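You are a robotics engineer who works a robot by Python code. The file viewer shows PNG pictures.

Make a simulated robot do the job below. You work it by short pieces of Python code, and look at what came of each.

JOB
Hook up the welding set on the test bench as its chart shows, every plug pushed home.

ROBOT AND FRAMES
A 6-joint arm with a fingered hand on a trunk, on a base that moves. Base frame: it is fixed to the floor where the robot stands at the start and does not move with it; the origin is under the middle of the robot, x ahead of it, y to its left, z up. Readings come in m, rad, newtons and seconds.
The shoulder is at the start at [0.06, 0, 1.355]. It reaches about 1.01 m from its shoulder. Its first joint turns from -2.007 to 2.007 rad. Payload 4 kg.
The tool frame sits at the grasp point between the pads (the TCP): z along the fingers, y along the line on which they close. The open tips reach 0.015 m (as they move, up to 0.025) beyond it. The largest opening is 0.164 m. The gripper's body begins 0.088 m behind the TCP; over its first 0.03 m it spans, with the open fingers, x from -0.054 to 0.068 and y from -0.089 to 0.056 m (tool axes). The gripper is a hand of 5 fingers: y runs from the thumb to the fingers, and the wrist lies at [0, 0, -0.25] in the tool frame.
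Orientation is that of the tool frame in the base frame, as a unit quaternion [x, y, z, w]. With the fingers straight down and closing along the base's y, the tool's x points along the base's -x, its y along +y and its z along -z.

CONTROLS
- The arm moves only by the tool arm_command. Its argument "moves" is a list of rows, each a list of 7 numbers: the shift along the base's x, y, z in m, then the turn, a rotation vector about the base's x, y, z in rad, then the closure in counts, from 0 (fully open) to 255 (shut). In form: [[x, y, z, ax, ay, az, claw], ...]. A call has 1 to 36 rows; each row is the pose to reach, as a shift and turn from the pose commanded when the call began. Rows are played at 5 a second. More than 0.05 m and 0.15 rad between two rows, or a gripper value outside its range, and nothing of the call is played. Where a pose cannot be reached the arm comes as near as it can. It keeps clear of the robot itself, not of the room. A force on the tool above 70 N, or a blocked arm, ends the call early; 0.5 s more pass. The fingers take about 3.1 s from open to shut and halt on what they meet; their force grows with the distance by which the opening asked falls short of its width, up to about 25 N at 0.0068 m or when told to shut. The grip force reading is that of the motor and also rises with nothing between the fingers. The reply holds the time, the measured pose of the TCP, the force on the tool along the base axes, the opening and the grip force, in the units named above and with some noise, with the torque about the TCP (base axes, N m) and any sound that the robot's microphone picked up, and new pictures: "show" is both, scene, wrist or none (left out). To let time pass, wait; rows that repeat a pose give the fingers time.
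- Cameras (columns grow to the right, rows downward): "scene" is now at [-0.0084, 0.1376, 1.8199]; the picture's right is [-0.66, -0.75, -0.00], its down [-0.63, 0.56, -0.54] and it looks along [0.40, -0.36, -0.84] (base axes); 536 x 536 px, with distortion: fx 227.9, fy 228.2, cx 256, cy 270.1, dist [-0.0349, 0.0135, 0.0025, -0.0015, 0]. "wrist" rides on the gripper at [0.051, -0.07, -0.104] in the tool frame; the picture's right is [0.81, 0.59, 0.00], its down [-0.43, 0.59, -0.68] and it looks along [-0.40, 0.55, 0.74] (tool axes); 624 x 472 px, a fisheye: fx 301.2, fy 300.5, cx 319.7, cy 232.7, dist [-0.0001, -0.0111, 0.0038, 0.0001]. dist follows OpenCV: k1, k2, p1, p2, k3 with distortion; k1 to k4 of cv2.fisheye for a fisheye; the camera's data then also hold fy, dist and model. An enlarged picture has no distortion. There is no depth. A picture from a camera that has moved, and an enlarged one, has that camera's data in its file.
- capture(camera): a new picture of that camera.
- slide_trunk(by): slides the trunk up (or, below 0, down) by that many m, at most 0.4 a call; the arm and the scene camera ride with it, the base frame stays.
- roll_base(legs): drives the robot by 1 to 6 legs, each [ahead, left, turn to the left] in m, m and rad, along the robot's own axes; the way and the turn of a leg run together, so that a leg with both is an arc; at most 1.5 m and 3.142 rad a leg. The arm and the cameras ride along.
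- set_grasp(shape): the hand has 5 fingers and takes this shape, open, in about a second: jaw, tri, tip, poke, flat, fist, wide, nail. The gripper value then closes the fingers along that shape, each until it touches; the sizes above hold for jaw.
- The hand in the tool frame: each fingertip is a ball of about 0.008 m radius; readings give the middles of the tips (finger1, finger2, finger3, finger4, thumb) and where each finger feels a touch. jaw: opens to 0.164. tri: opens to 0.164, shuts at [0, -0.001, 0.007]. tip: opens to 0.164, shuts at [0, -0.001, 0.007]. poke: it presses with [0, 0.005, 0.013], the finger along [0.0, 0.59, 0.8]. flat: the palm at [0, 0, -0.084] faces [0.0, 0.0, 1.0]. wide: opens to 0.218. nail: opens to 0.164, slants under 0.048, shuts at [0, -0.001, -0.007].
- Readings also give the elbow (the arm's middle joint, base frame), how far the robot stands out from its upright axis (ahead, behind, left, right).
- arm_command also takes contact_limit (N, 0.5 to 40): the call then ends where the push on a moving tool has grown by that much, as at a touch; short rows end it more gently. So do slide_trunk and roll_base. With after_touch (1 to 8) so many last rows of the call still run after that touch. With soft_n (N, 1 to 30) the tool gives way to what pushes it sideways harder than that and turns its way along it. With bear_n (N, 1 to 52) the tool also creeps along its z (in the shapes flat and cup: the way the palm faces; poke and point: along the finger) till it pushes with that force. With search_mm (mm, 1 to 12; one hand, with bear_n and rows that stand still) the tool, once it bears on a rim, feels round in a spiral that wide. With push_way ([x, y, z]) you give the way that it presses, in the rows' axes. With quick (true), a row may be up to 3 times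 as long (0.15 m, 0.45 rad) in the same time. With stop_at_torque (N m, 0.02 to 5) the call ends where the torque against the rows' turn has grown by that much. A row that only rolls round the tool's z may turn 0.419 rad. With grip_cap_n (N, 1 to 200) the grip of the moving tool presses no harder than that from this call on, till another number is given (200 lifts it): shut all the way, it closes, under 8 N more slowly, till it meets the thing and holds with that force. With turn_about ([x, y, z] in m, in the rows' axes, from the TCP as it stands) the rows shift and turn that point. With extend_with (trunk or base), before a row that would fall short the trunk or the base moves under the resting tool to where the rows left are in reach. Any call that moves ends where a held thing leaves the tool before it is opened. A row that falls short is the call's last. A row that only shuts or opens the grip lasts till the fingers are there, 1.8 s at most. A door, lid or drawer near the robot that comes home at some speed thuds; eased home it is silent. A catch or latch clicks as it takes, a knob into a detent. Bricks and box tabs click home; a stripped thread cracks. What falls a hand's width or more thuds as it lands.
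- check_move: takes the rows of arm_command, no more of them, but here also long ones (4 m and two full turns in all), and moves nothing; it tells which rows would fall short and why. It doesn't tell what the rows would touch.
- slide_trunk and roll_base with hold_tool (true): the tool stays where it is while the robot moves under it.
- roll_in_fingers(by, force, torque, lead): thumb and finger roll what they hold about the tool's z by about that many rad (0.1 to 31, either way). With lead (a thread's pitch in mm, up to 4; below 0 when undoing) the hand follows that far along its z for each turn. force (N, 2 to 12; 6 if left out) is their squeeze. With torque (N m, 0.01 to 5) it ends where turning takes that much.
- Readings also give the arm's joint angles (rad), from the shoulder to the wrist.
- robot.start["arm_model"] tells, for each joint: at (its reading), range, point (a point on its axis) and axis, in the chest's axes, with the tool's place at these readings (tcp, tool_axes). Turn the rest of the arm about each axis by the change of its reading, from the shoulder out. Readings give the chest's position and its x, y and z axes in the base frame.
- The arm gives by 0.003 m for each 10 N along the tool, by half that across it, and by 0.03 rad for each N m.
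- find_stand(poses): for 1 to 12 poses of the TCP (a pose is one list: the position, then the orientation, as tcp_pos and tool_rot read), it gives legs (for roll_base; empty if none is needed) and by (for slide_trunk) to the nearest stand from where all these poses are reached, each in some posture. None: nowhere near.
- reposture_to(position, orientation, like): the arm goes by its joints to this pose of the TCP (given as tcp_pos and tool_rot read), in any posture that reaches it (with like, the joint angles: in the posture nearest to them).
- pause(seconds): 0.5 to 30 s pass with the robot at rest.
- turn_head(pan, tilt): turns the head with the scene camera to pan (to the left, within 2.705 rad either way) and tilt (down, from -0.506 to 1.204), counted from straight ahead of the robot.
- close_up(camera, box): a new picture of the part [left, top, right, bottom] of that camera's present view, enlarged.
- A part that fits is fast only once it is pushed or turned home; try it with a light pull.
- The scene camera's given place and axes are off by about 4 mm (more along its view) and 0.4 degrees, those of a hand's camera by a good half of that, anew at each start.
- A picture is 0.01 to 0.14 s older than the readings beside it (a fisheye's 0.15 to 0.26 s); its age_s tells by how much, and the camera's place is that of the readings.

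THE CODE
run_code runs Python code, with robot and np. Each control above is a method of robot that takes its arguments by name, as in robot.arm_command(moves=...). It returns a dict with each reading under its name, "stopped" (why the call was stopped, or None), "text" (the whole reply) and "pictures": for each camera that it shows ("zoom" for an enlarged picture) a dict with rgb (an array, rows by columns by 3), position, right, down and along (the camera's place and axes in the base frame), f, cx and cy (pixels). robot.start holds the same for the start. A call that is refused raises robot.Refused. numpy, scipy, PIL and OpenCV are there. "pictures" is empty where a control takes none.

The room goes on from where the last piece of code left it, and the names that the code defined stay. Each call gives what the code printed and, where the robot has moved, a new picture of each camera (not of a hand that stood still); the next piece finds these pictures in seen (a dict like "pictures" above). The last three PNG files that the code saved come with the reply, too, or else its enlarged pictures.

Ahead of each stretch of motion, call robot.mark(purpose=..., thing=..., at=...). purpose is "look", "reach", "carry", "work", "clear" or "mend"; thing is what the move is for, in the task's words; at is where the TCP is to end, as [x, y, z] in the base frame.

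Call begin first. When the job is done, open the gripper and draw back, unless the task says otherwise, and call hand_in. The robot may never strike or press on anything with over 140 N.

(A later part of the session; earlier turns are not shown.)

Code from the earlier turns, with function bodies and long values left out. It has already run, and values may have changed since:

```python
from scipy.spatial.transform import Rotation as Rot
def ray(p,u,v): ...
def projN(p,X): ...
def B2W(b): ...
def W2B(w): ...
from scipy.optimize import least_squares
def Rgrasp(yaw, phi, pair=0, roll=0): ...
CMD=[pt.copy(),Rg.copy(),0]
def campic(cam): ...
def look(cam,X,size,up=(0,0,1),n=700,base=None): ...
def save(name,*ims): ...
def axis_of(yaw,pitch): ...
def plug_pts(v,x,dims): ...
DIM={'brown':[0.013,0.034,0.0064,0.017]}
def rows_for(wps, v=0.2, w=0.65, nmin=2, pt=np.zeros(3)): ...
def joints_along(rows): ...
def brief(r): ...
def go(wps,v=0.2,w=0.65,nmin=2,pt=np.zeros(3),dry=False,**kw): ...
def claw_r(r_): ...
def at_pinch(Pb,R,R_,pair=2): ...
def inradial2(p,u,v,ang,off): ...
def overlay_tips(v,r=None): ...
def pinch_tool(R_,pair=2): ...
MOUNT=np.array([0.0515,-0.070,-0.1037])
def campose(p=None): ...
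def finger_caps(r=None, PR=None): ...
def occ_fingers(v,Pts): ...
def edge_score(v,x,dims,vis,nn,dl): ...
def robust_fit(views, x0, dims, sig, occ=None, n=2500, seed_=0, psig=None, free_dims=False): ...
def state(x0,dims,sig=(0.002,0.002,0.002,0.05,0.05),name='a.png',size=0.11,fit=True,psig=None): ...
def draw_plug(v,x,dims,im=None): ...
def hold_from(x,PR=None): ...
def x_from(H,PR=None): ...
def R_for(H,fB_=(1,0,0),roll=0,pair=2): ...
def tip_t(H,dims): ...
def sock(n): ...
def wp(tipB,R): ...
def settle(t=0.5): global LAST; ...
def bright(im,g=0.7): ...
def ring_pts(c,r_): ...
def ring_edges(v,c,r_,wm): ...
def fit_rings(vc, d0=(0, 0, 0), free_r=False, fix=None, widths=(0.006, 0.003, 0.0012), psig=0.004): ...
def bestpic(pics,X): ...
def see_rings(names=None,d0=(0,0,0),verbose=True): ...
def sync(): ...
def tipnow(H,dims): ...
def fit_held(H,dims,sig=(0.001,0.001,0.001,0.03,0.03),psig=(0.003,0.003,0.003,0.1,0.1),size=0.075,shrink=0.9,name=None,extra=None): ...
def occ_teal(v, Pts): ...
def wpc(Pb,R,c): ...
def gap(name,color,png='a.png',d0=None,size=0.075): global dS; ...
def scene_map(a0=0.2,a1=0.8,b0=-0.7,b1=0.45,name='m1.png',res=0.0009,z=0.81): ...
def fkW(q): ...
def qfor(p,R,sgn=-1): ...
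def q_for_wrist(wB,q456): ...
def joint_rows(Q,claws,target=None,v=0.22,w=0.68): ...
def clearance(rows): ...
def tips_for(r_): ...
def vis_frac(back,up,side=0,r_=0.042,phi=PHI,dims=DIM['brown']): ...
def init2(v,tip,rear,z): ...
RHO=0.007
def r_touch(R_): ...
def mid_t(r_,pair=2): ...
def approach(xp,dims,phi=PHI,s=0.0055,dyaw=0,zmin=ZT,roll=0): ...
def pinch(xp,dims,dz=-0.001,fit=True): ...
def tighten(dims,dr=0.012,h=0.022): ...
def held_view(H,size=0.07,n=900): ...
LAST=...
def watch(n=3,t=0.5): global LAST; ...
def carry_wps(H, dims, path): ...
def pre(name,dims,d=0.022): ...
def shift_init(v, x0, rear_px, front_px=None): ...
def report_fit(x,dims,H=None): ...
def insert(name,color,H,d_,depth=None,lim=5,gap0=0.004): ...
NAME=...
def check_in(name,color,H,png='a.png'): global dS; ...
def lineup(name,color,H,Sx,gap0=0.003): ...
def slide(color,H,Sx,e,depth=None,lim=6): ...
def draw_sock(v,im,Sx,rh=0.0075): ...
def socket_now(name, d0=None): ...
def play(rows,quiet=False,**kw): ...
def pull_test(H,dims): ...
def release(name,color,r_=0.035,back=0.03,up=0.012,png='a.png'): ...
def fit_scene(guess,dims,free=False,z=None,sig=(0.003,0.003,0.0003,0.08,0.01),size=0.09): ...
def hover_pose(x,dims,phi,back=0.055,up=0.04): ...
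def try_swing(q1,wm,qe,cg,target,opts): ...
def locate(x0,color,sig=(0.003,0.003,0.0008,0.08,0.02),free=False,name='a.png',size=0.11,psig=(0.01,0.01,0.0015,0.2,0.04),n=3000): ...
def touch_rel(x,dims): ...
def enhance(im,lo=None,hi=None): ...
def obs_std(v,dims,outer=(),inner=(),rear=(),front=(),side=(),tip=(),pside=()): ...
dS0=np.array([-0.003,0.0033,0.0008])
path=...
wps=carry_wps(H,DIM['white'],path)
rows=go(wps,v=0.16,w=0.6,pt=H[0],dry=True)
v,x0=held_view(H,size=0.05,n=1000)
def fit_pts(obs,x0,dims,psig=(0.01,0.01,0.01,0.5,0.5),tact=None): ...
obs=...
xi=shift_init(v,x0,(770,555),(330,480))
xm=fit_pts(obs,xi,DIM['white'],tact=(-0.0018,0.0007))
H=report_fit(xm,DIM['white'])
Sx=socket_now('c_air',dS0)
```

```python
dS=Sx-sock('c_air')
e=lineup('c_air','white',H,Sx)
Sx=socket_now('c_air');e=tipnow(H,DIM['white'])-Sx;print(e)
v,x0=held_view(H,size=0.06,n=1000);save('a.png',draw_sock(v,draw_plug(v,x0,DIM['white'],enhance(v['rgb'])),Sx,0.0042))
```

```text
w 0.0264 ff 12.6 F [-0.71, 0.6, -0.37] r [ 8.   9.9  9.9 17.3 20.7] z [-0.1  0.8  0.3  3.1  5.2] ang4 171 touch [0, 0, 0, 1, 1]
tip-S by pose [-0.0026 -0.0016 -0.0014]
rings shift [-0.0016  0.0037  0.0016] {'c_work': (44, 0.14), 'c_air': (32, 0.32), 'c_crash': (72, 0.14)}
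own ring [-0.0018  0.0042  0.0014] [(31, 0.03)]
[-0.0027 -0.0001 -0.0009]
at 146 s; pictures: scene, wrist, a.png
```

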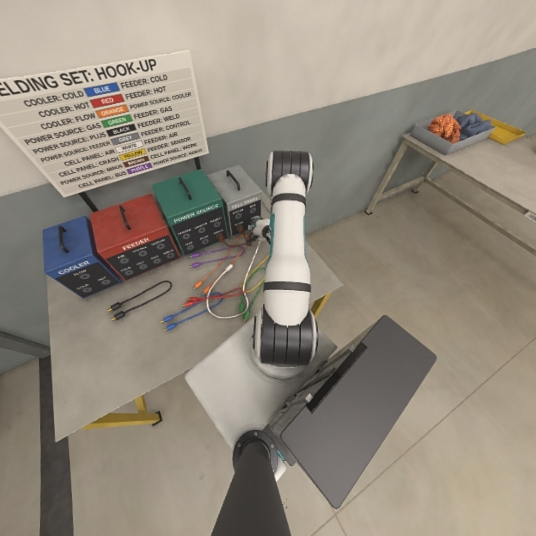

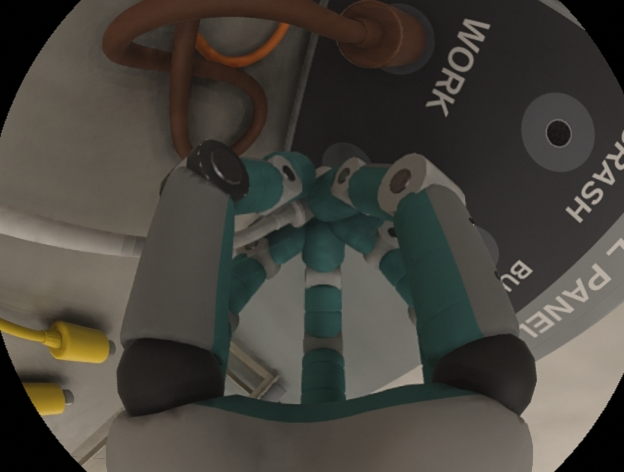

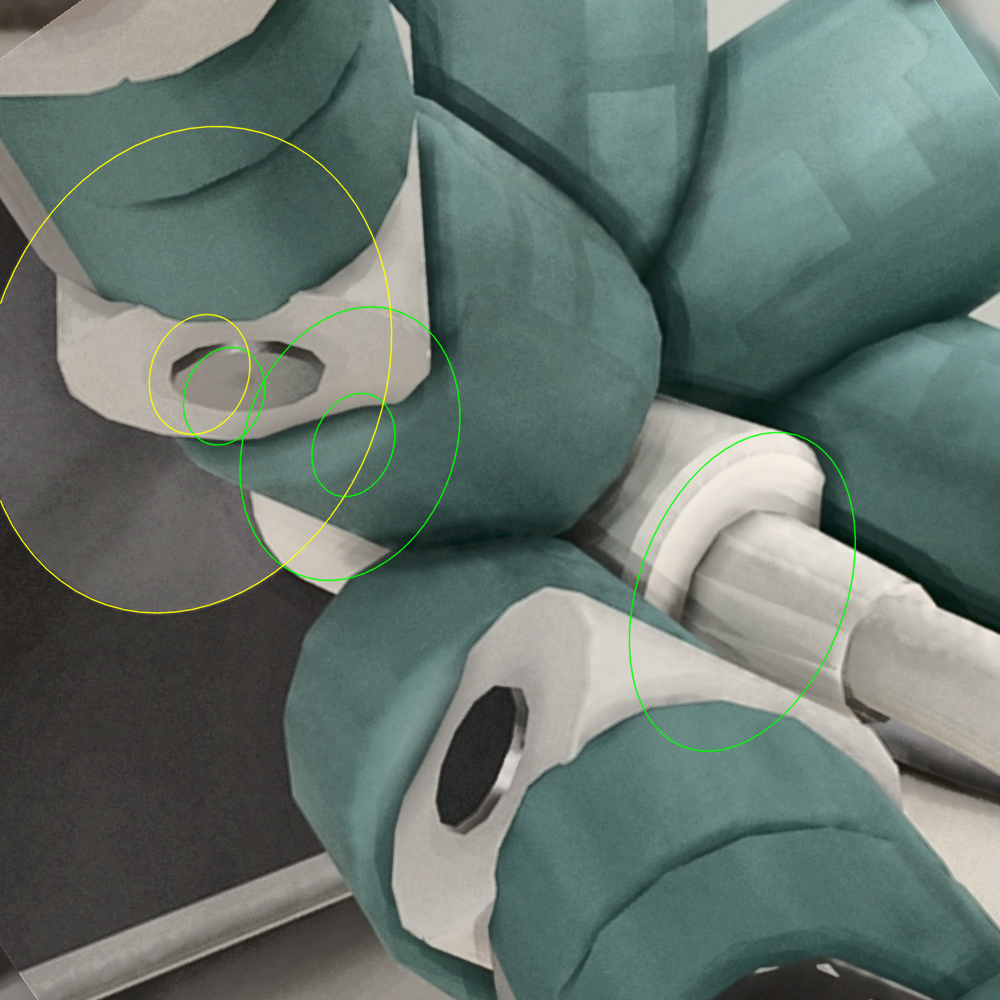

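```python
def after_slide(name,color,H,size=0.06):
    watch(1);Sx=socket_now(name);v,x0=held_view(H,size=size,n=900);print('tip-S if unmoved in hand',tipnow(H,DIM[color])-Sx)
    save('a.png',draw_sock(v,draw_plug(v,x0,DIM[color],enhance(v['rgb'])),Sx,DIM[color][2]+0.0008));return Sx,v
slide('white',H,Sx,e,lim=3)
Sx,v=after_slide('c_air','white',H)
```

```text
STOPPED stopped in row 7: the force on the tool changed by as much as was asked; the commanded pose now lies on the row's line, as far along as the tool got
tip-S [ 0.0042  0.0002 -0.0014] F [-0.6534 -0.757   0.3   ]
w 0.0271 ff 13.1 F [-0.01, -0.6, 0.01] r [ 8.6  8.3  9.9 16.3 18.5] z [-1.   0.   0.3  3.   5.4] ang4 172 touch [0, 0, 0, 1, 1]
rings shift [-0.0025  0.0029  0.001 ] {'c_work': (45, 0.13), 'c_crash': (71, 0.15)}
own ring [-0.0026  0.0033  0.0009] [(24, 0.03)]
tip-S if unmoved in hand [ 0.0053 -0.0007 -0.0005]
at 150 s; pictures: scene, wrist, a.png
```

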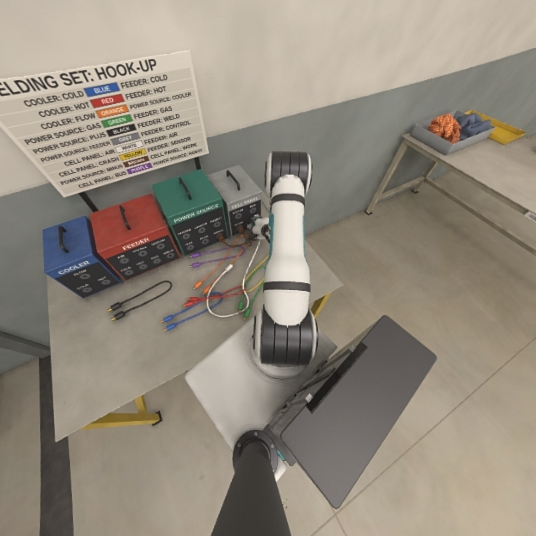

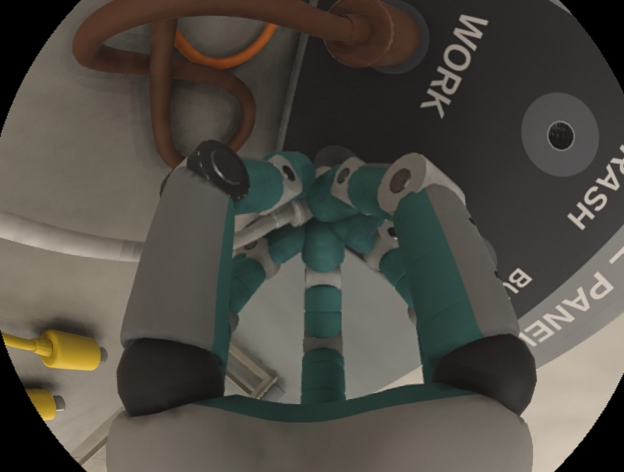

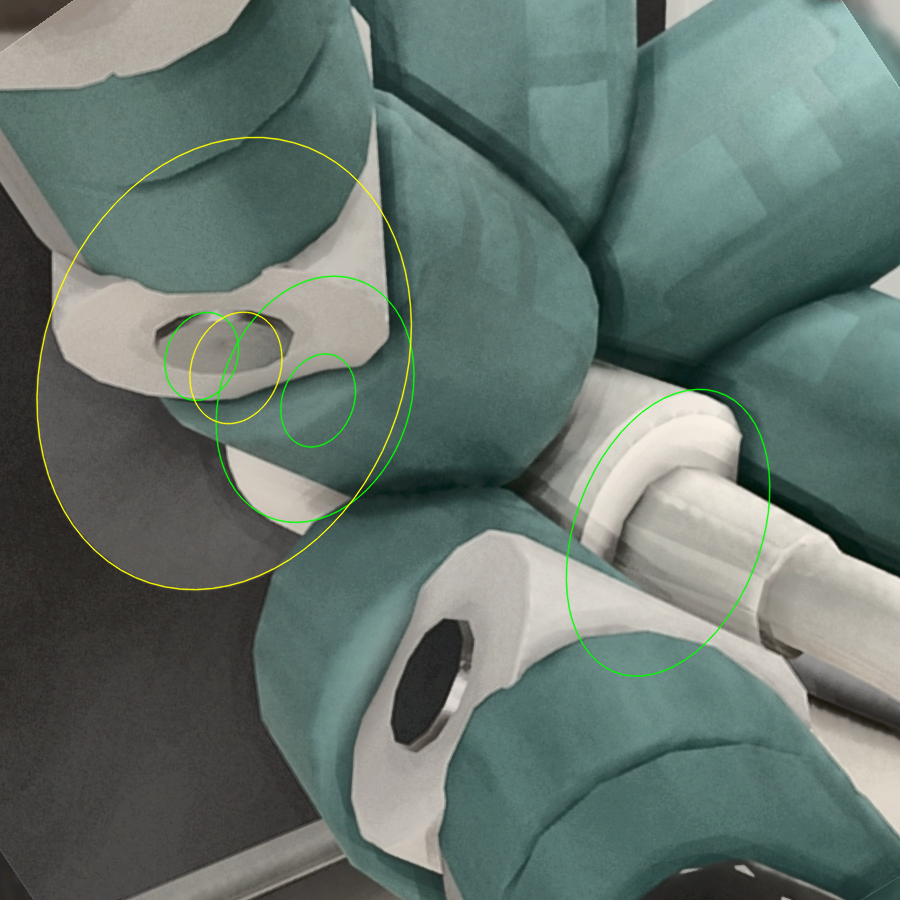

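```python
sync();r=go([(CMD[0]+B2W([0.014,0.0003,0.0003]),CMD[1],CMD[2])],v=0.015,contact_limit=12,quiet=True);print(W2B(r['wrist_force']))
Sx,v=after_slide('c_air','white',H)
```

```text
[-9.3567  1.1276  4.5   ]
w 0.0262 ff 18.6 F [-8.63, 2.1, 3.58] r [ 7.1  9.   6.1 16.7 16.7] z [-2.1  0.2 -1.1  3.   4.6] ang4 165 touch [0, 0, 0, 1, 1]
rings shift [-0.0021  0.0028  0.0009] {'c_work': (44, 0.26), 'c_crash': (71, 0.08)}
own ring [-0.0021  0.0035  0.001 ] [(18, 0.02)]
tip-S if unmoved in hand [0.0159 0.0004 0.0001]
at 152 s; pictures: scene, wrist, a.png
```

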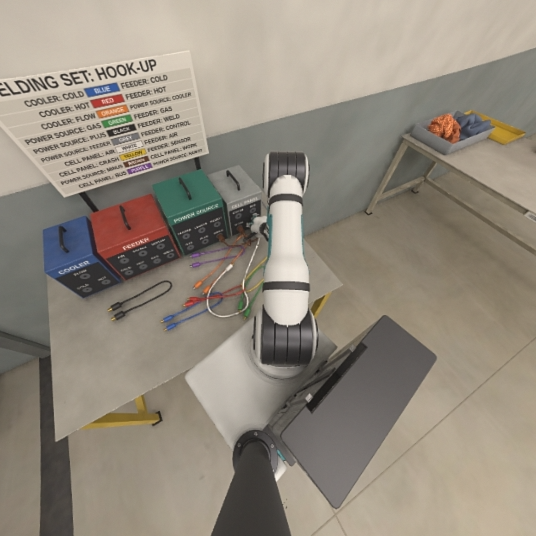

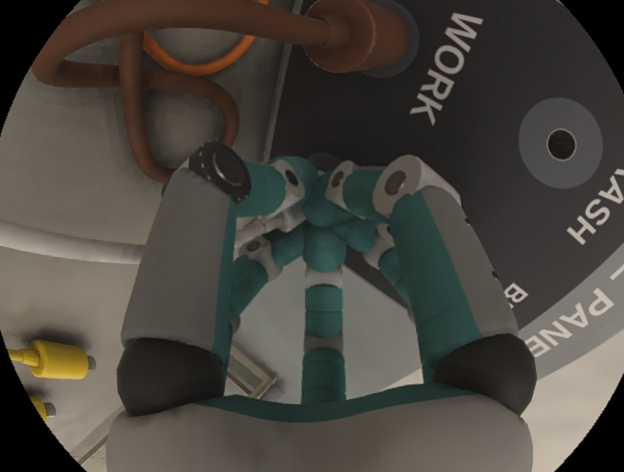

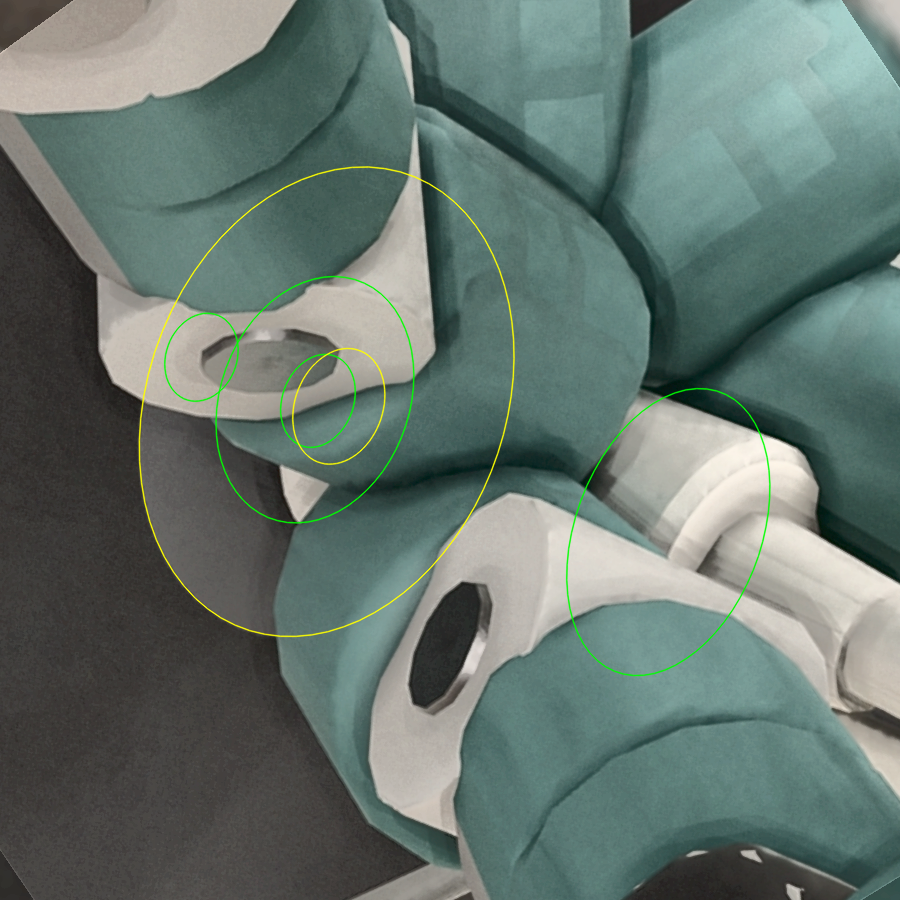

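```python
def regrip(name,color,Sx,gap_=0.004,phi=np.radians(63),s=0.013,relax=0.003,roll=0):
    dims=DIM[color];R=Rgrasp(0,phi,2,roll);ct=np.array([0,0,0.007]);ro=dims[0]+0.0165;sync()
    C=Sx+[-gap_-dims[1]+s,-0.0012,0]
    robot.mark(purpose='work',thing='push %s plug home in %s'%(color,NAME[name]),at=(B2W(C+[gap_,0,0])-R@ct).tolist())
    go([(CMD[0]+B2W([-relax,0,0]),CMD[1],claw_r(ro)),(B2W(C)-R@ct,R,claw_r(ro))],v=0.04,w=0.4,pt=ct,quiet=True,grip_cap_n=200)
    play([[0,0,0,0,0,0,255]]*2,quiet=True);watch(2)
regrip('c_air','white',Sx,relax=0.001)
Sx=socket_now('c_air');v=look('wrist',B2W(Sx+[-0.02,0,0]),0.07,n=900)
save('a.png',draw_sock(v,draw_plug(v,np.r_[Sx-[0.038,0,0],0,0],DIM['white'],enhance(v['rgb'])),Sx,0.0042))
```

```text
w 0.0197 ff 24.8 F [1.0, 0.22, 1.7] r [12.5 14.8 13.5 15.  14.7] z [1.9 5.7 2.3 5.  5.2] ang4 191 touch [1, 1, 1, 1, 1]
w 0.0197 ff 25.4 F [1.46, 0.16, 2.3] r [12.5 14.8 13.5 15.  14.6] z [1.9 5.7 2.3 5.  5.2] ang4 191 touch [1, 1, 1, 1, 1]
rings shift [-0.0037  0.004   0.0022] {'c_work': (38, 0.14), 'c_crash': (72, 0.09)}
own ring [-0.0036  0.0044  0.0022] [(14, 0.03)]
at 157 s; pictures: scene, wrist, a.png
```

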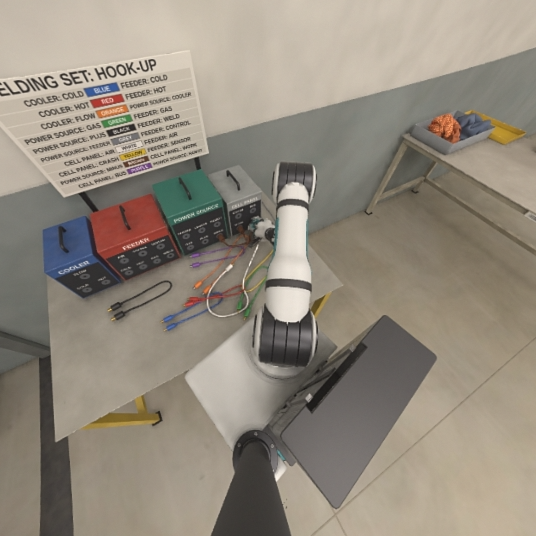

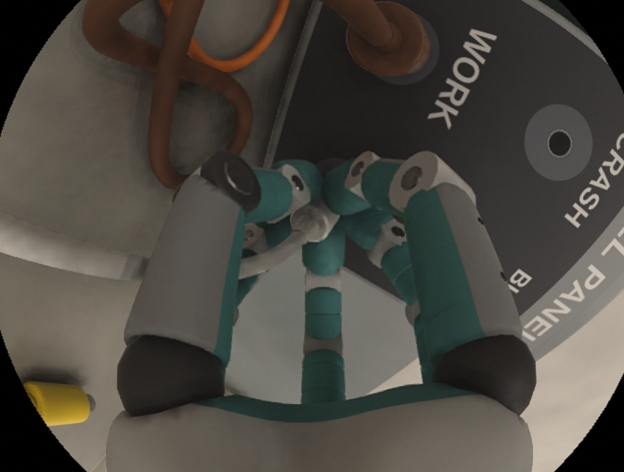

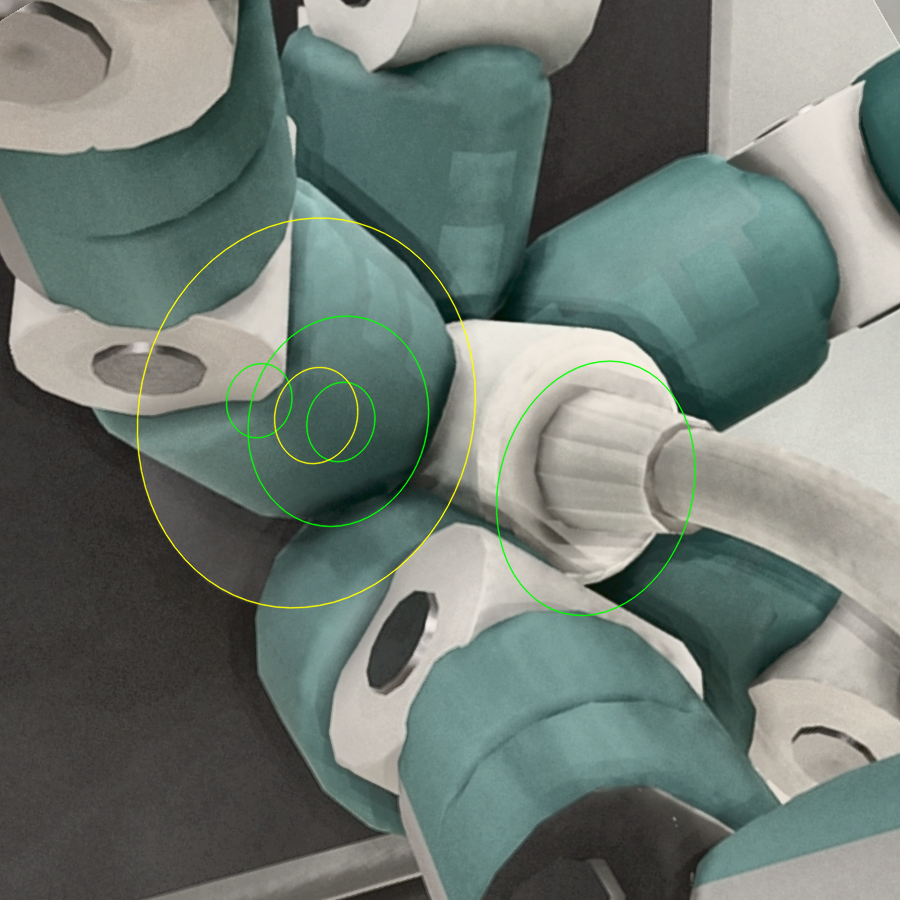

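```python
def push_home(name,color,dz=-0.0015,dy=0,dist=0.015,lim=24):
    p0=CMD[0].copy();r=go([(p0+B2W([0.003,dy,dz]),CMD[1],CMD[2]),(p0+B2W([dist,dy,dz]),CMD[1],CMD[2])],v=0.02,contact_limit=lim,quiet=True)
    print('push F',W2B(r['wrist_force']),'advanced',W2B(campose()[0]-p0),'snap' if 'snap' in r['text'] else 'NO SNAP')
    if r['stopped']:sync()
    return 'snap' in r['text']
def pull(lim=4):
    F=-W2B(LAST['wrist_force'])[0];d=max(F,0)*0.00047+0.0025;p0=campose()[0]
    go([(CMD[0]+B2W([-d,0,0]),CMD[1],CMD[2])],v=0.03,quiet=True);print('pull F',W2B(LAST['wrist_force']),'moved',W2B(campose()[0]-p0))
ok=push_home('c_air','white')
if ok:
    pull();_=release('c_air','white',r_=0.033)
```

```text
>> heard: snap
push F [-20.4965   1.0464   6.7   ] advanced [0.0076 0.     0.0006] snap
pull F [ 2.1888 -0.6475  4.    ] moved [-0.0015 -0.0002 -0.0008]
w 0.0508 ff 0.1 F [0.2, 0.05, -0.07] r [33.4 33.9 33.9 32.4 33.2] z [5.9 6.9 6.7 6.2 6.5] ang4 198 touch []
rings shift [-0.0023  0.004   0.0013] {'c_work': (42, 0.17), 'c_air': (40, 0.23), 'c_crash': (72, 0.15)}
n 36 med err mm 0.03
c_air white front of body minus socket [-0.0005  0.0009  0.    ] angles [-2.1794  0.8547]
at 163 s; pictures: scene, wrist, a.png
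```

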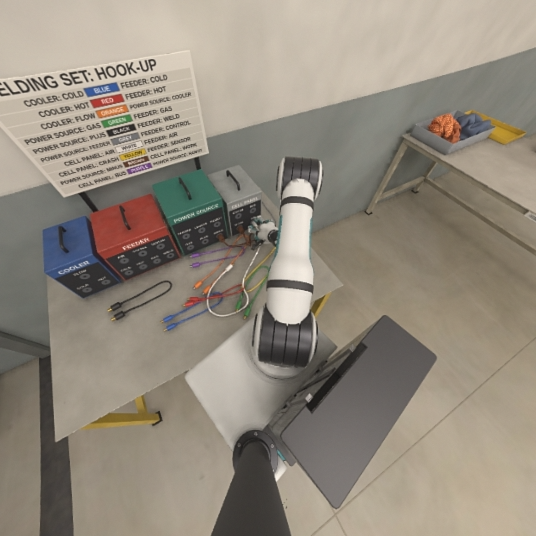

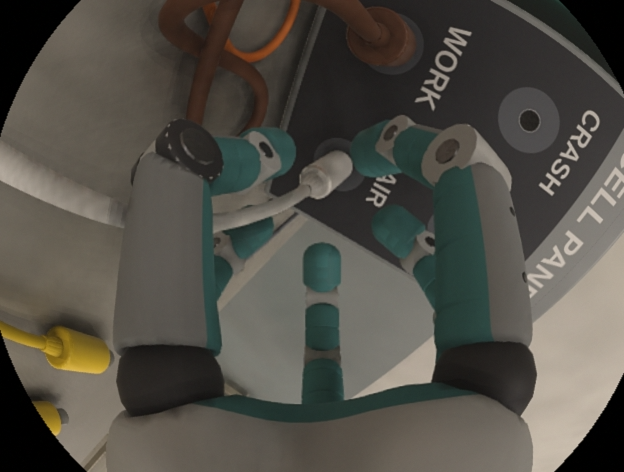

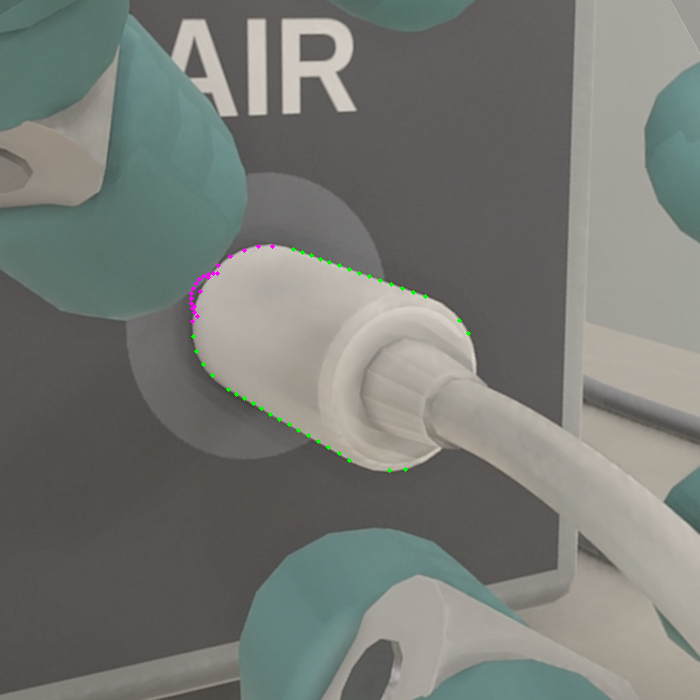

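```python
def hand_spheres(r_):
    S_=[]
    for a,b,rad in finger_caps(tips_for(r_)):
        S_+=[np.r_[a,rad],np.r_[b,rad]]
    S_+=[np.r_[0.04*np.cos(a),0.04*np.sin(a),-0.11,0.022] for a in np.radians([-18,54,126,198,270])]+[np.r_[MOUNT+[0.005,-0.007,-0.008],0.022]]+[[0,0,-0.16,0.04],[0,0,-0.25,0.065]]
    return np.array(S_)
def claw2r(c):return (0.164*(1-c/255)+0.016)/2
def clearance(rows):
    out=[]
    for r_ in rows:
        S_=hand_spheres(max(claw2r(r_[6]),0.015));Pts=W2B(CMD[0]+r_[:3]+S_[:,:3]@(Rot.from_rotvec(r_[3:6]).as_matrix()@CMD[1]).T)
        dx=np.maximum(0.714-Pts[:,0],0);dy=np.maximum(np.maximum(-0.545-Pts[:,1],Pts[:,1]-0.356),0);dz=np.maximum(Pts[:,2]-1.11,0)
        out.append([(Pts[:,2]-S_[:,3]).min()-0.8,(np.sqrt(dx**2+dy**2+dz**2)-S_[:,3]).min()])
    return np.array(out)
def pose_wp(Pb,yaw,phi,r_):
    R=Rgrasp(np.radians(yaw),np.radians(phi),2);return (B2W(Pb)-R@mid_t(r_),R,claw_r(r_))
x,d,im=fit_scene((0.645,-0.142,80),DIM['purple'],True);print(x,d);xq=x+[-0.002,0.0033,0,0,0];xq[2]=0.8095
sync();Pn=W2B(CMD[0]+CMD[1]@mid_t(0.033))
xh=xq.copy();xh[3]=np.radians(70);hp=hover_pose(xh,DIM['purple'],np.radians(51))
wps=[pose_wp(Pn+[-0.035,0.005,0.05],5,58,0.034),pose_wp([0.585,-0.33,0.92],45,52,0.035),hp]
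rows=go(wps,dry=True,pt=mid_t(0.034));print(clearance(rows).round(3).T)
R=Rgrasp(np.radians(70),np.radians(51),2)
for r_ in(0.035,0.031):print(clearance([np.r_[B2W(xq[:3]+[0.002,0.005,0.002])-R@mid_t(r_)-CMD[0],Rot.from_matrix(R@CMD[1].T).as_rotvec(),claw_r(r_)]]))
save('a.png',im)
```

```text
n 66 med err mm 0.01
[ 0.6406 -0.1636  0.8095  1.3741 -0.0059] [0.0093 0.0338 0.0048 0.0111]
rows 12 maxerr 9.091541161118607e-06 margins [1.0409 1.0984 0.5493 1.0307 0.4793 1.8841] min|q6| 0.8319102032360369 end [ 0.5235  1.0265  1.7251 -1.8317 -0.9344  1.1179]
[[0.04  0.07  0.085 0.093 0.099 0.104 0.107 0.106 0.092 0.069 0.047 0.037]
 [0.029 0.048 0.053 0.058 0.064 0.068 0.071 0.073 0.063 0.044 0.027 0.021]]
[[-0.0011  0.0023]]
[[-0.0016  0.0047]]
at 163 s; pictures: a.png
```

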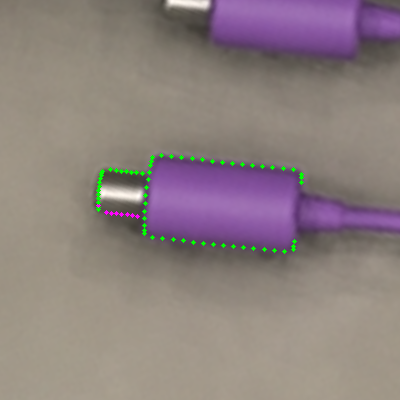

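```python
robot.mark(purpose='reach',thing='purple lead, first plug',at=hp[0].tolist())
r=go(wps,pt=mid_t(0.034),quiet=True);watch(1)
xp,v=locate(xq,'purple',sig=(0.003,0.003,0.0005,0.06,0.01),psig=(0.01,0.01,0.0005,0.2,0.02),free=True)
```

```text
w 0.0547 ff 0.0 F [-0.03, -0.48, -0.24] r [34.4 33.7 34.5 36.  35.4] z [5.9 7.2 6.3 6.8 5.8] ang4 197 touch []
n 56 med err mm 0.03
purple [ 0.6394 -0.1606  0.8095] [79.4567  0.2602] [0.0095 0.0328 0.0051 0.0118]
at 166 s; pictures: scene, wrist, a.png
```

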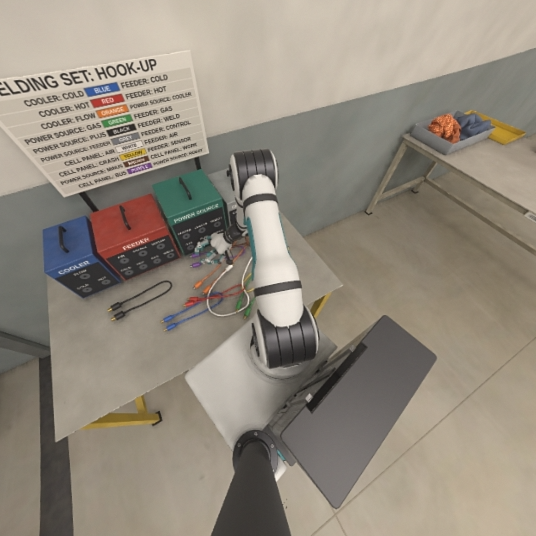

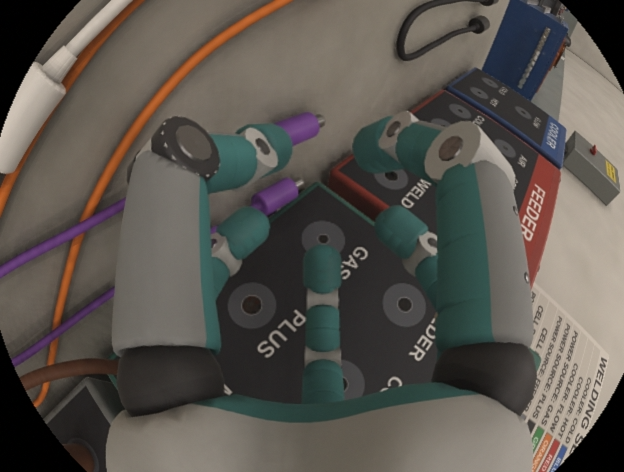

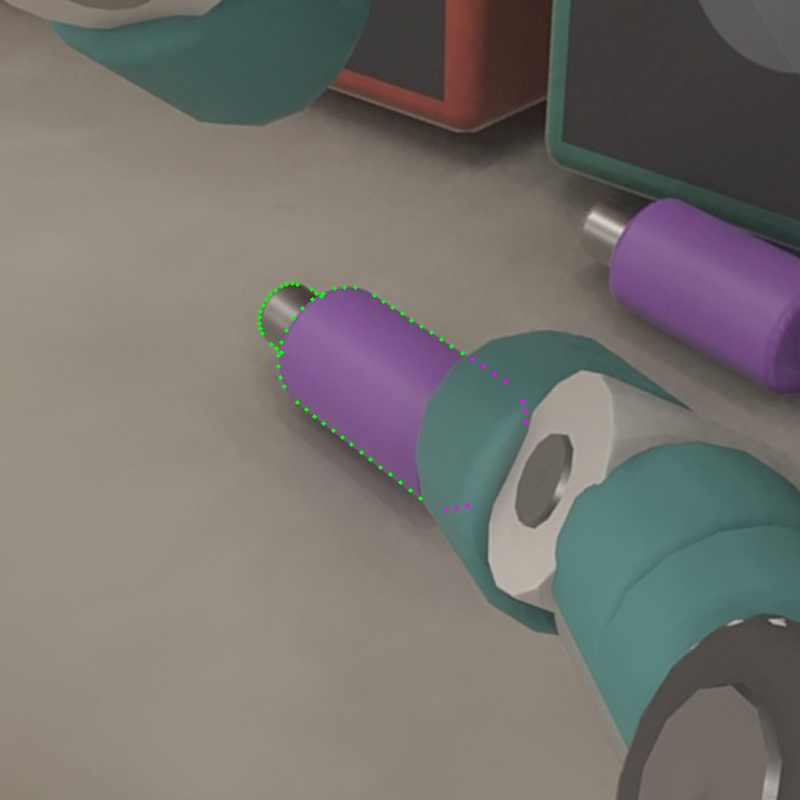

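```python
for c_ in('orange','purple','yellow','grey'):DIM[c_]=[0.0095,0.034,0.005,0.0115]
def approach(xp,dims,phi,s=0.008,dyaw=0,roll=0,ro=0.007,back=0.02,zlow=None,dl=0):
    rt=r_touch(dims[0]);f=W2B(axis_of(xp[3],0));l=np.array([-f[1],f[0],0]);R=Rgrasp(xp[3]+dyaw,phi,2,roll);fh=W2B(axis_of(xp[3]+dyaw,0))
    M=xp[:3]+s*W2B(axis_of(xp[3],xp[4]))+(dl-0.0015)*l;M[2]=max(0.8105,M[2]-0.003)
    w=lambda Pb,r_:(B2W(Pb)-R@mid_t(r_),R,claw_r(r_))
    sync();go([w(M-back*fh+[0,0,0.018],rt+ro),w(M-0.002*fh+[0,0,0.006],rt+ro-0.001)],v=0.07,w=0.4,quiet=True,grip_cap_n=6)
    r=go([w(M+[0,0,-0.004 if zlow is None else zlow],rt+0.003)],v=0.014,contact_limit=3,quiet=True)
    if r['stopped']:sync()
    P,Rr=campose();T=[W2B(P+Rr@np.array(t)) for t in LAST['fingertips'][3:]];Tt=np.array(LAST['fingertips'])
    print('tips (s,l,z)',[(1000*np.array([(t-xp[:3])@f,(t-xp[:3])@l,t[2]])).round(1).tolist() for t in T],'r',(1000*np.hypot(Tt[:,0],Tt[:,1])).round(1),'F',LAST['wrist_force'],'touch',[None if t is None else W2B(P+Rr@np.array(t)) for t in LAST.get('touch') or []])
    return M
def pinch(dims,sink=0.003):
    c=claw_r(r_touch(dims[0])-0.007)
    play([[0,0,-sink/2,0,0,0,c],[0,0,-sink,0,0,0,c],[0,0,-sink,0,0,0,c]],grip_cap_n=6,quiet=True);watch(1)
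xp,v=locate(xp,'purple',sig=(0.001,0.001,0.0005,0.02,0.01),psig=(0.01,0.01,0.0005,0.2,0.02),n=800)
robot.mark(purpose='reach',thing='purple lead, first plug',at=B2W(xp[:3]).tolist())
M=approach(xp,DIM['purple'],np.radians(50),dyaw=np.radians(-9),ro=0.006)
pinch(DIM['purple'])
x2,v=state(xp,DIM['purple'],sig=(0.0015,0.002,0.002,0.07,0.05),size=0.08);touch_rel(x2,DIM['purple'])
```

```text
n 56 med err mm 0.03
purple [ 0.6389 -0.1623  0.8096] [79.9906  1.021 ] [0.0095 0.034  0.005  0.0115]
STOPPED stopped in row 6: the force on the tool changed by as much as was asked; the commanded pose now lies on the row's line, as far along as the tool got
tips (s,l,z) [[8.9, -19.3, 810.4], [13.7, 16.0, 810.0]] r [31.  30.3 30.9 30.  30.8] F [0.6, 1.2, 1.6] touch [None, None, None, array([ 0.6617, -0.1783,  0.8013]), array([ 0.6293, -0.1426,  0.8009])]
w 0.0333 ff 2.7 F [-0.09, 0.02, -0.26] r [18.8 20.5 19.6 24.2 25.3] z [4.9 4.7 5.1 5.5 5.8] ang4 189 touch [0, 0, 0, 1, 1]
tipsB [array([ 0.66  , -0.1541,  0.8118]), array([ 0.629 , -0.1455,  0.8089])] tips [[0.0178, -0.006, 0.0049], [0.0125, 0.0163, 0.0047], [-0.0109, 0.0163, 0.0051], [-0.0239, -0.0036, 0.0055], [0.0, -0.0253, 0.0058]]
touchB [None, None, None, array([ 0.6521, -0.1524,  0.8114]), array([ 0.636 , -0.1455,  0.8093])]
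n 24 med err mm 0.03
plug [ 0.6404 -0.16    0.8118] [79.4058 -1.9092]
tips (s,l,u) [[27.8, 14.5, 18.7], [34.2, -4.0, 30.5], [23.4, -21.5, 19.3], [9.4, -18.2, 0.3], [12.2, 13.9, -2.5]]
touch (s,l,u) [None, None, None, [9.6, -10.0, -0.0], [13.6, 7.0, -2.1]]
at 171 s; pictures: scene, wrist, a.png
```

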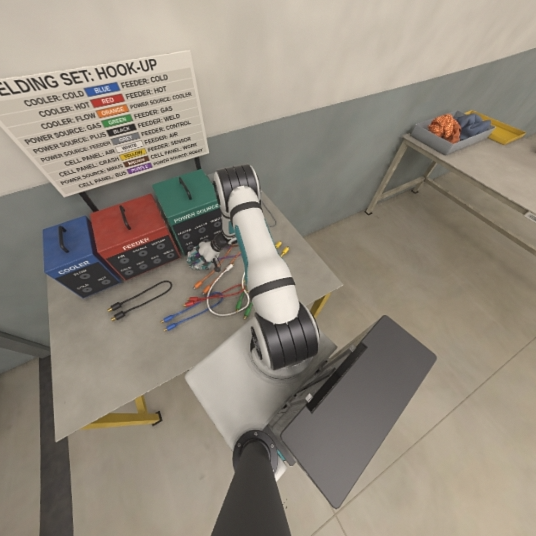

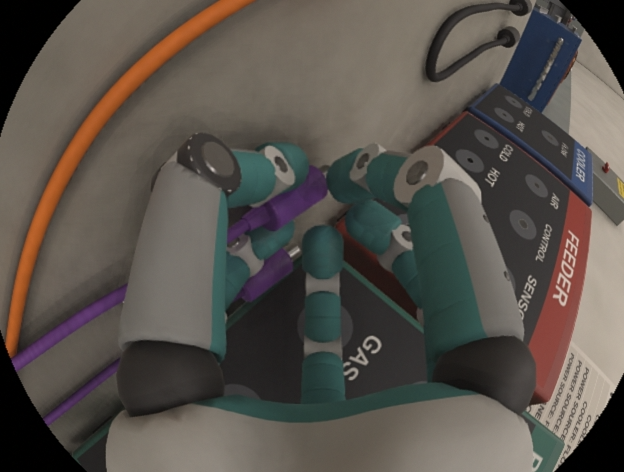

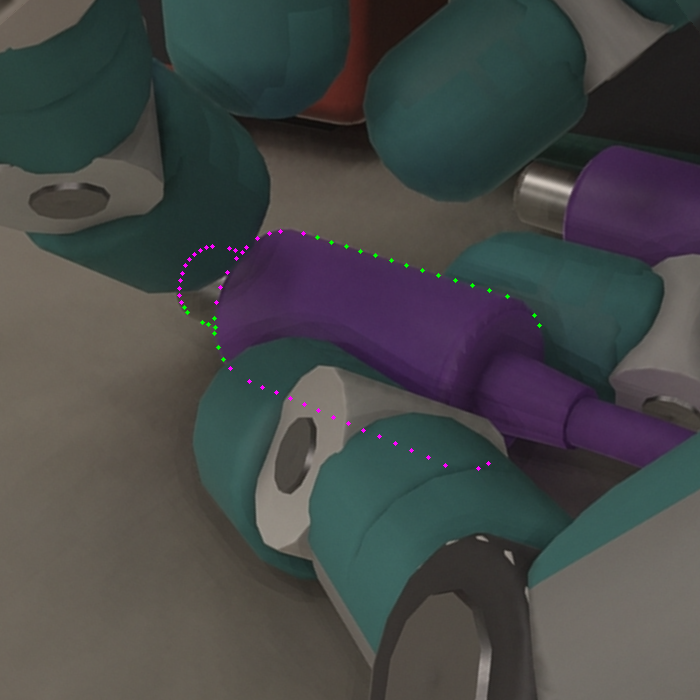

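```python
import inspect
L=scene_map(0.2,0.8,-0.7,0.45)
dims=DIM['purple'];H=hold_from(x2)
v,x0=held_view(H,size=0.09,n=800);save('a.png',draw_plug(v,x0,dims,bright(v['rgb'],0.8)))
save('b.png',campic('wrist'))
print(x2,H,dS,dS0)
```

```text
[ 0.6404 -0.16    0.8118  1.3859 -0.0333] (array([-0.015 , -0.0196, -0.0037]), array([0.475 , 0.4056, 0.781 ])) [-0.0019  0.0057  0.0019] [-0.003   0.0033  0.0008]
at 171 s; pictures: m1.png, a.png, b.png
```

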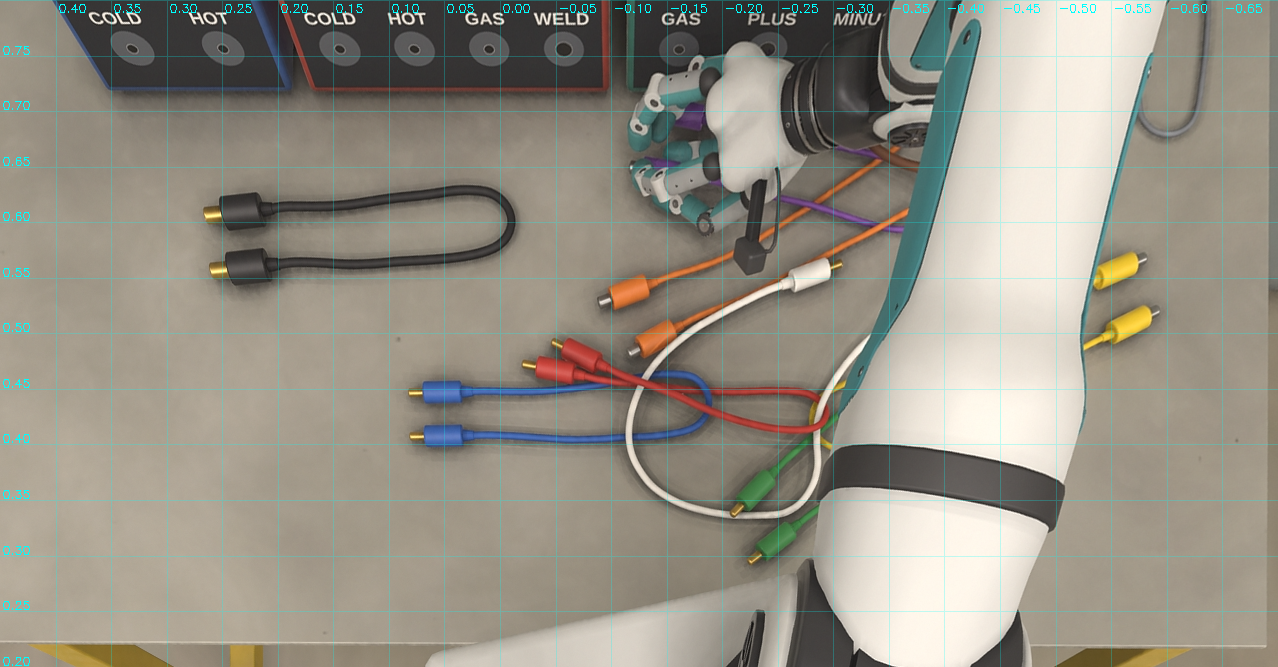

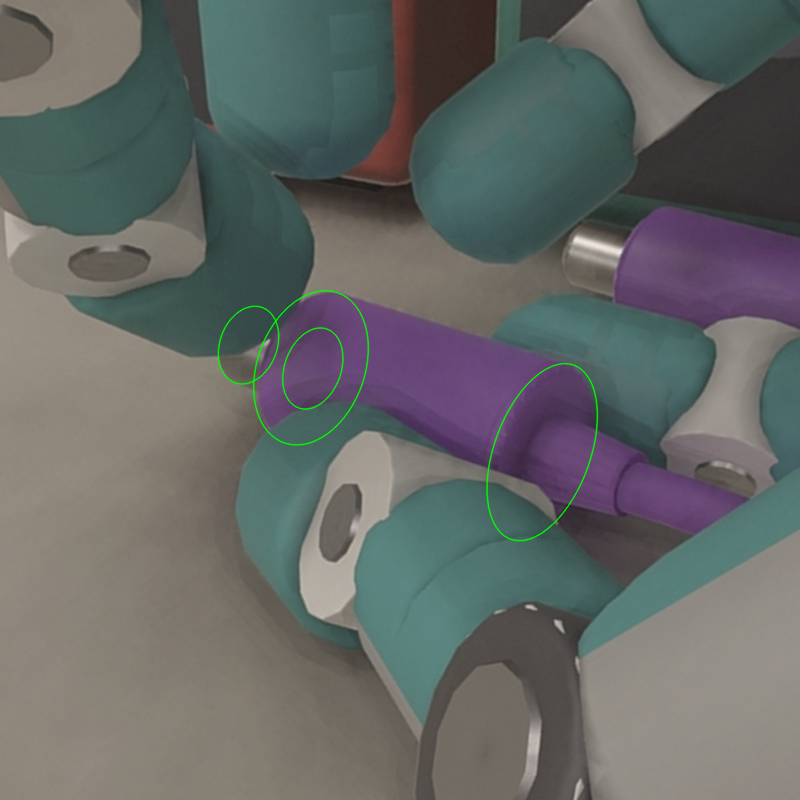

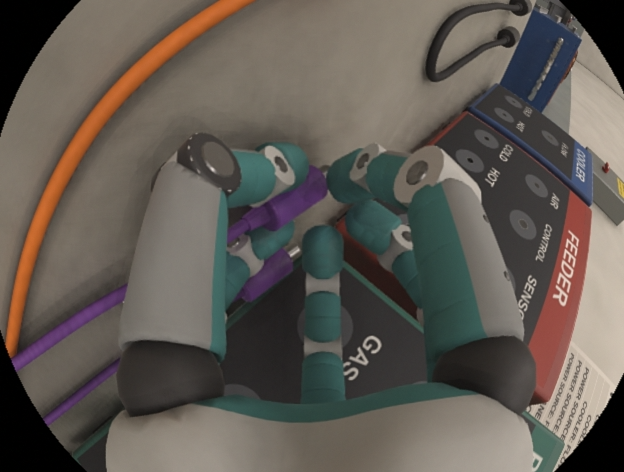

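```python
print(RHO,r_touch(dims[0]),claw_r(0.016),claw_r(0.012),CMD[2])
robot.mark(purpose='carry',thing='purple plug to POWER SOURCE ROBOT socket',at=B2W(pre('ps_robot',dims,0.018)).tolist())
sync()
c=claw_r(0.016)
play([np.r_[B2W([-0.001,0,0.002]),0,0,0,c],np.r_[B2W([-0.003,0,0.006]),0,0,0,c],np.r_[B2W([-0.005,0,0.010]),0,0,0,c]],grip_cap_n=9,quiet=True)
c=claw_r(0.012)
play([np.r_[B2W([-0.002,0,0.002]),0,0,0,c],np.r_[B2W([-0.005,0,0.005]),0,0,0,c],np.r_[B2W([-0.008,0,0.008]),0,0,0,c]],grip_cap_n=18,quiet=True)
watch(1)
v,x0=held_view(H,size=0.09,n=800);save('a.png',draw_plug(v,x0,dims,bright(v['rgb'],0.8)))
```

```text
0.007 0.02807077237155495 230 243 214.0
w 0.0322 ff 8.1 F [-0.08, -0.01, -0.17] r [11.3 13.7 12.  20.5 21.4] z [1.3 1.  1.9 4.3 5.7] ang4 180 touch [0, 0, 0, 1, 1]
at 174 s; pictures: scene, wrist, a.png
```

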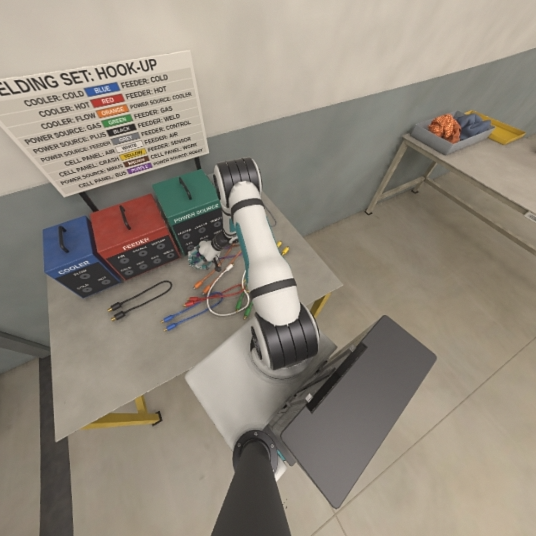

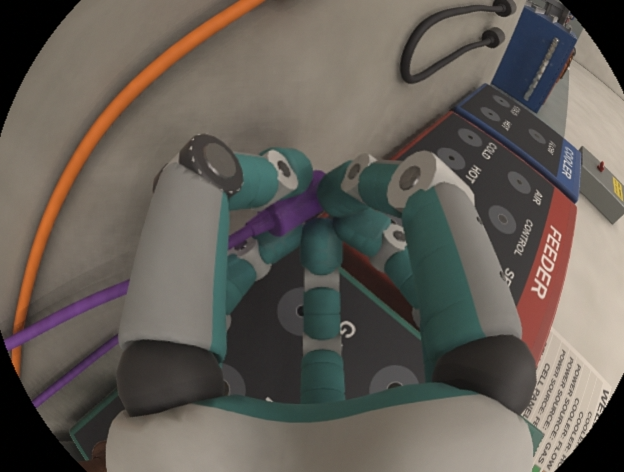

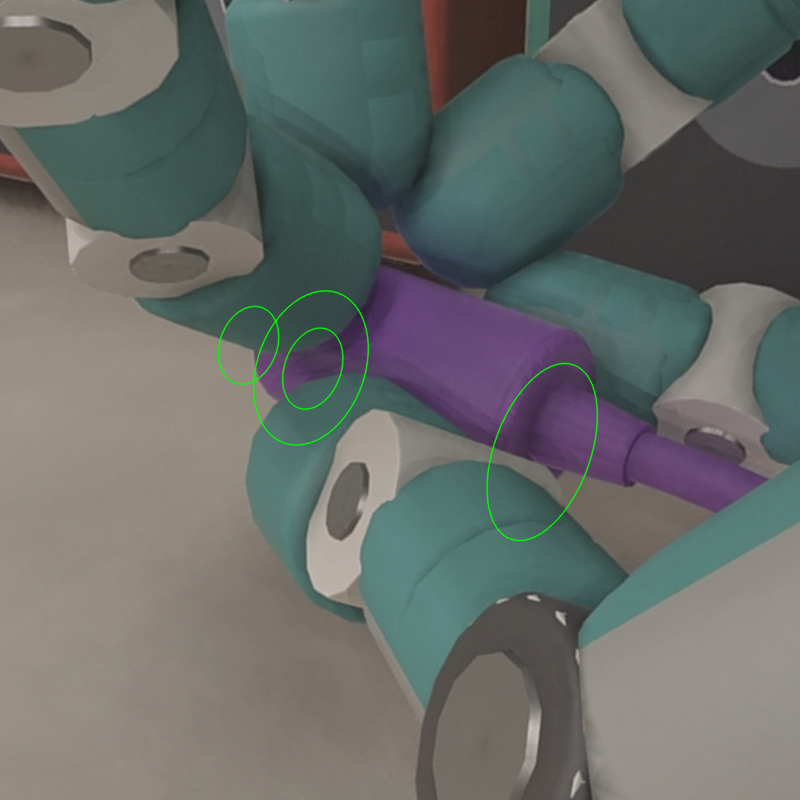

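```python
xg=shift_init(v,x0,(533,422));H=hold_from(xg);print(xg)
wps=carry_wps(H,dims,[((0.575,-0.165,0.85),68,0),((0.525,-0.21,0.885),35,0)])
rows=go(wps,v=0.14,w=0.55,pt=H[0],dry=True);print(clearance(rows).min(0))
go(wps,v=0.14,w=0.55,pt=H[0],quiet=True);watch(1)
L=scene_map(0.2,0.8,-0.7,0.2)
v,x0=held_view(H,size=0.09,n=800);save('a.png',draw_plug(v,x0,dims,bright(v['rgb'],0.8)))
```

```text
[ 0.6294 -0.1579  0.8342  1.3858 -0.0351]
rows 9 maxerr 8.07253253796593e-06 margins [1.494  1.125  0.1793 1.1779 0.4583 1.9537] min|q6| 0.8670277977241072 end [ 0.4476  0.8108  2.3863 -0.6695 -0.9555  0.5851]
[0.0208 0.0331]
w 0.0285 ff 16.2 F [0.07, 0.01, -0.5] r [ 9.3  9.6  9.4 19.1 20.2] z [0.6 0.3 0.3 2.8 4.2] ang4 174 touch [1, 0, 0, 1, 1]
at 177 s; pictures: scene, wrist, m1.png, a.png
```

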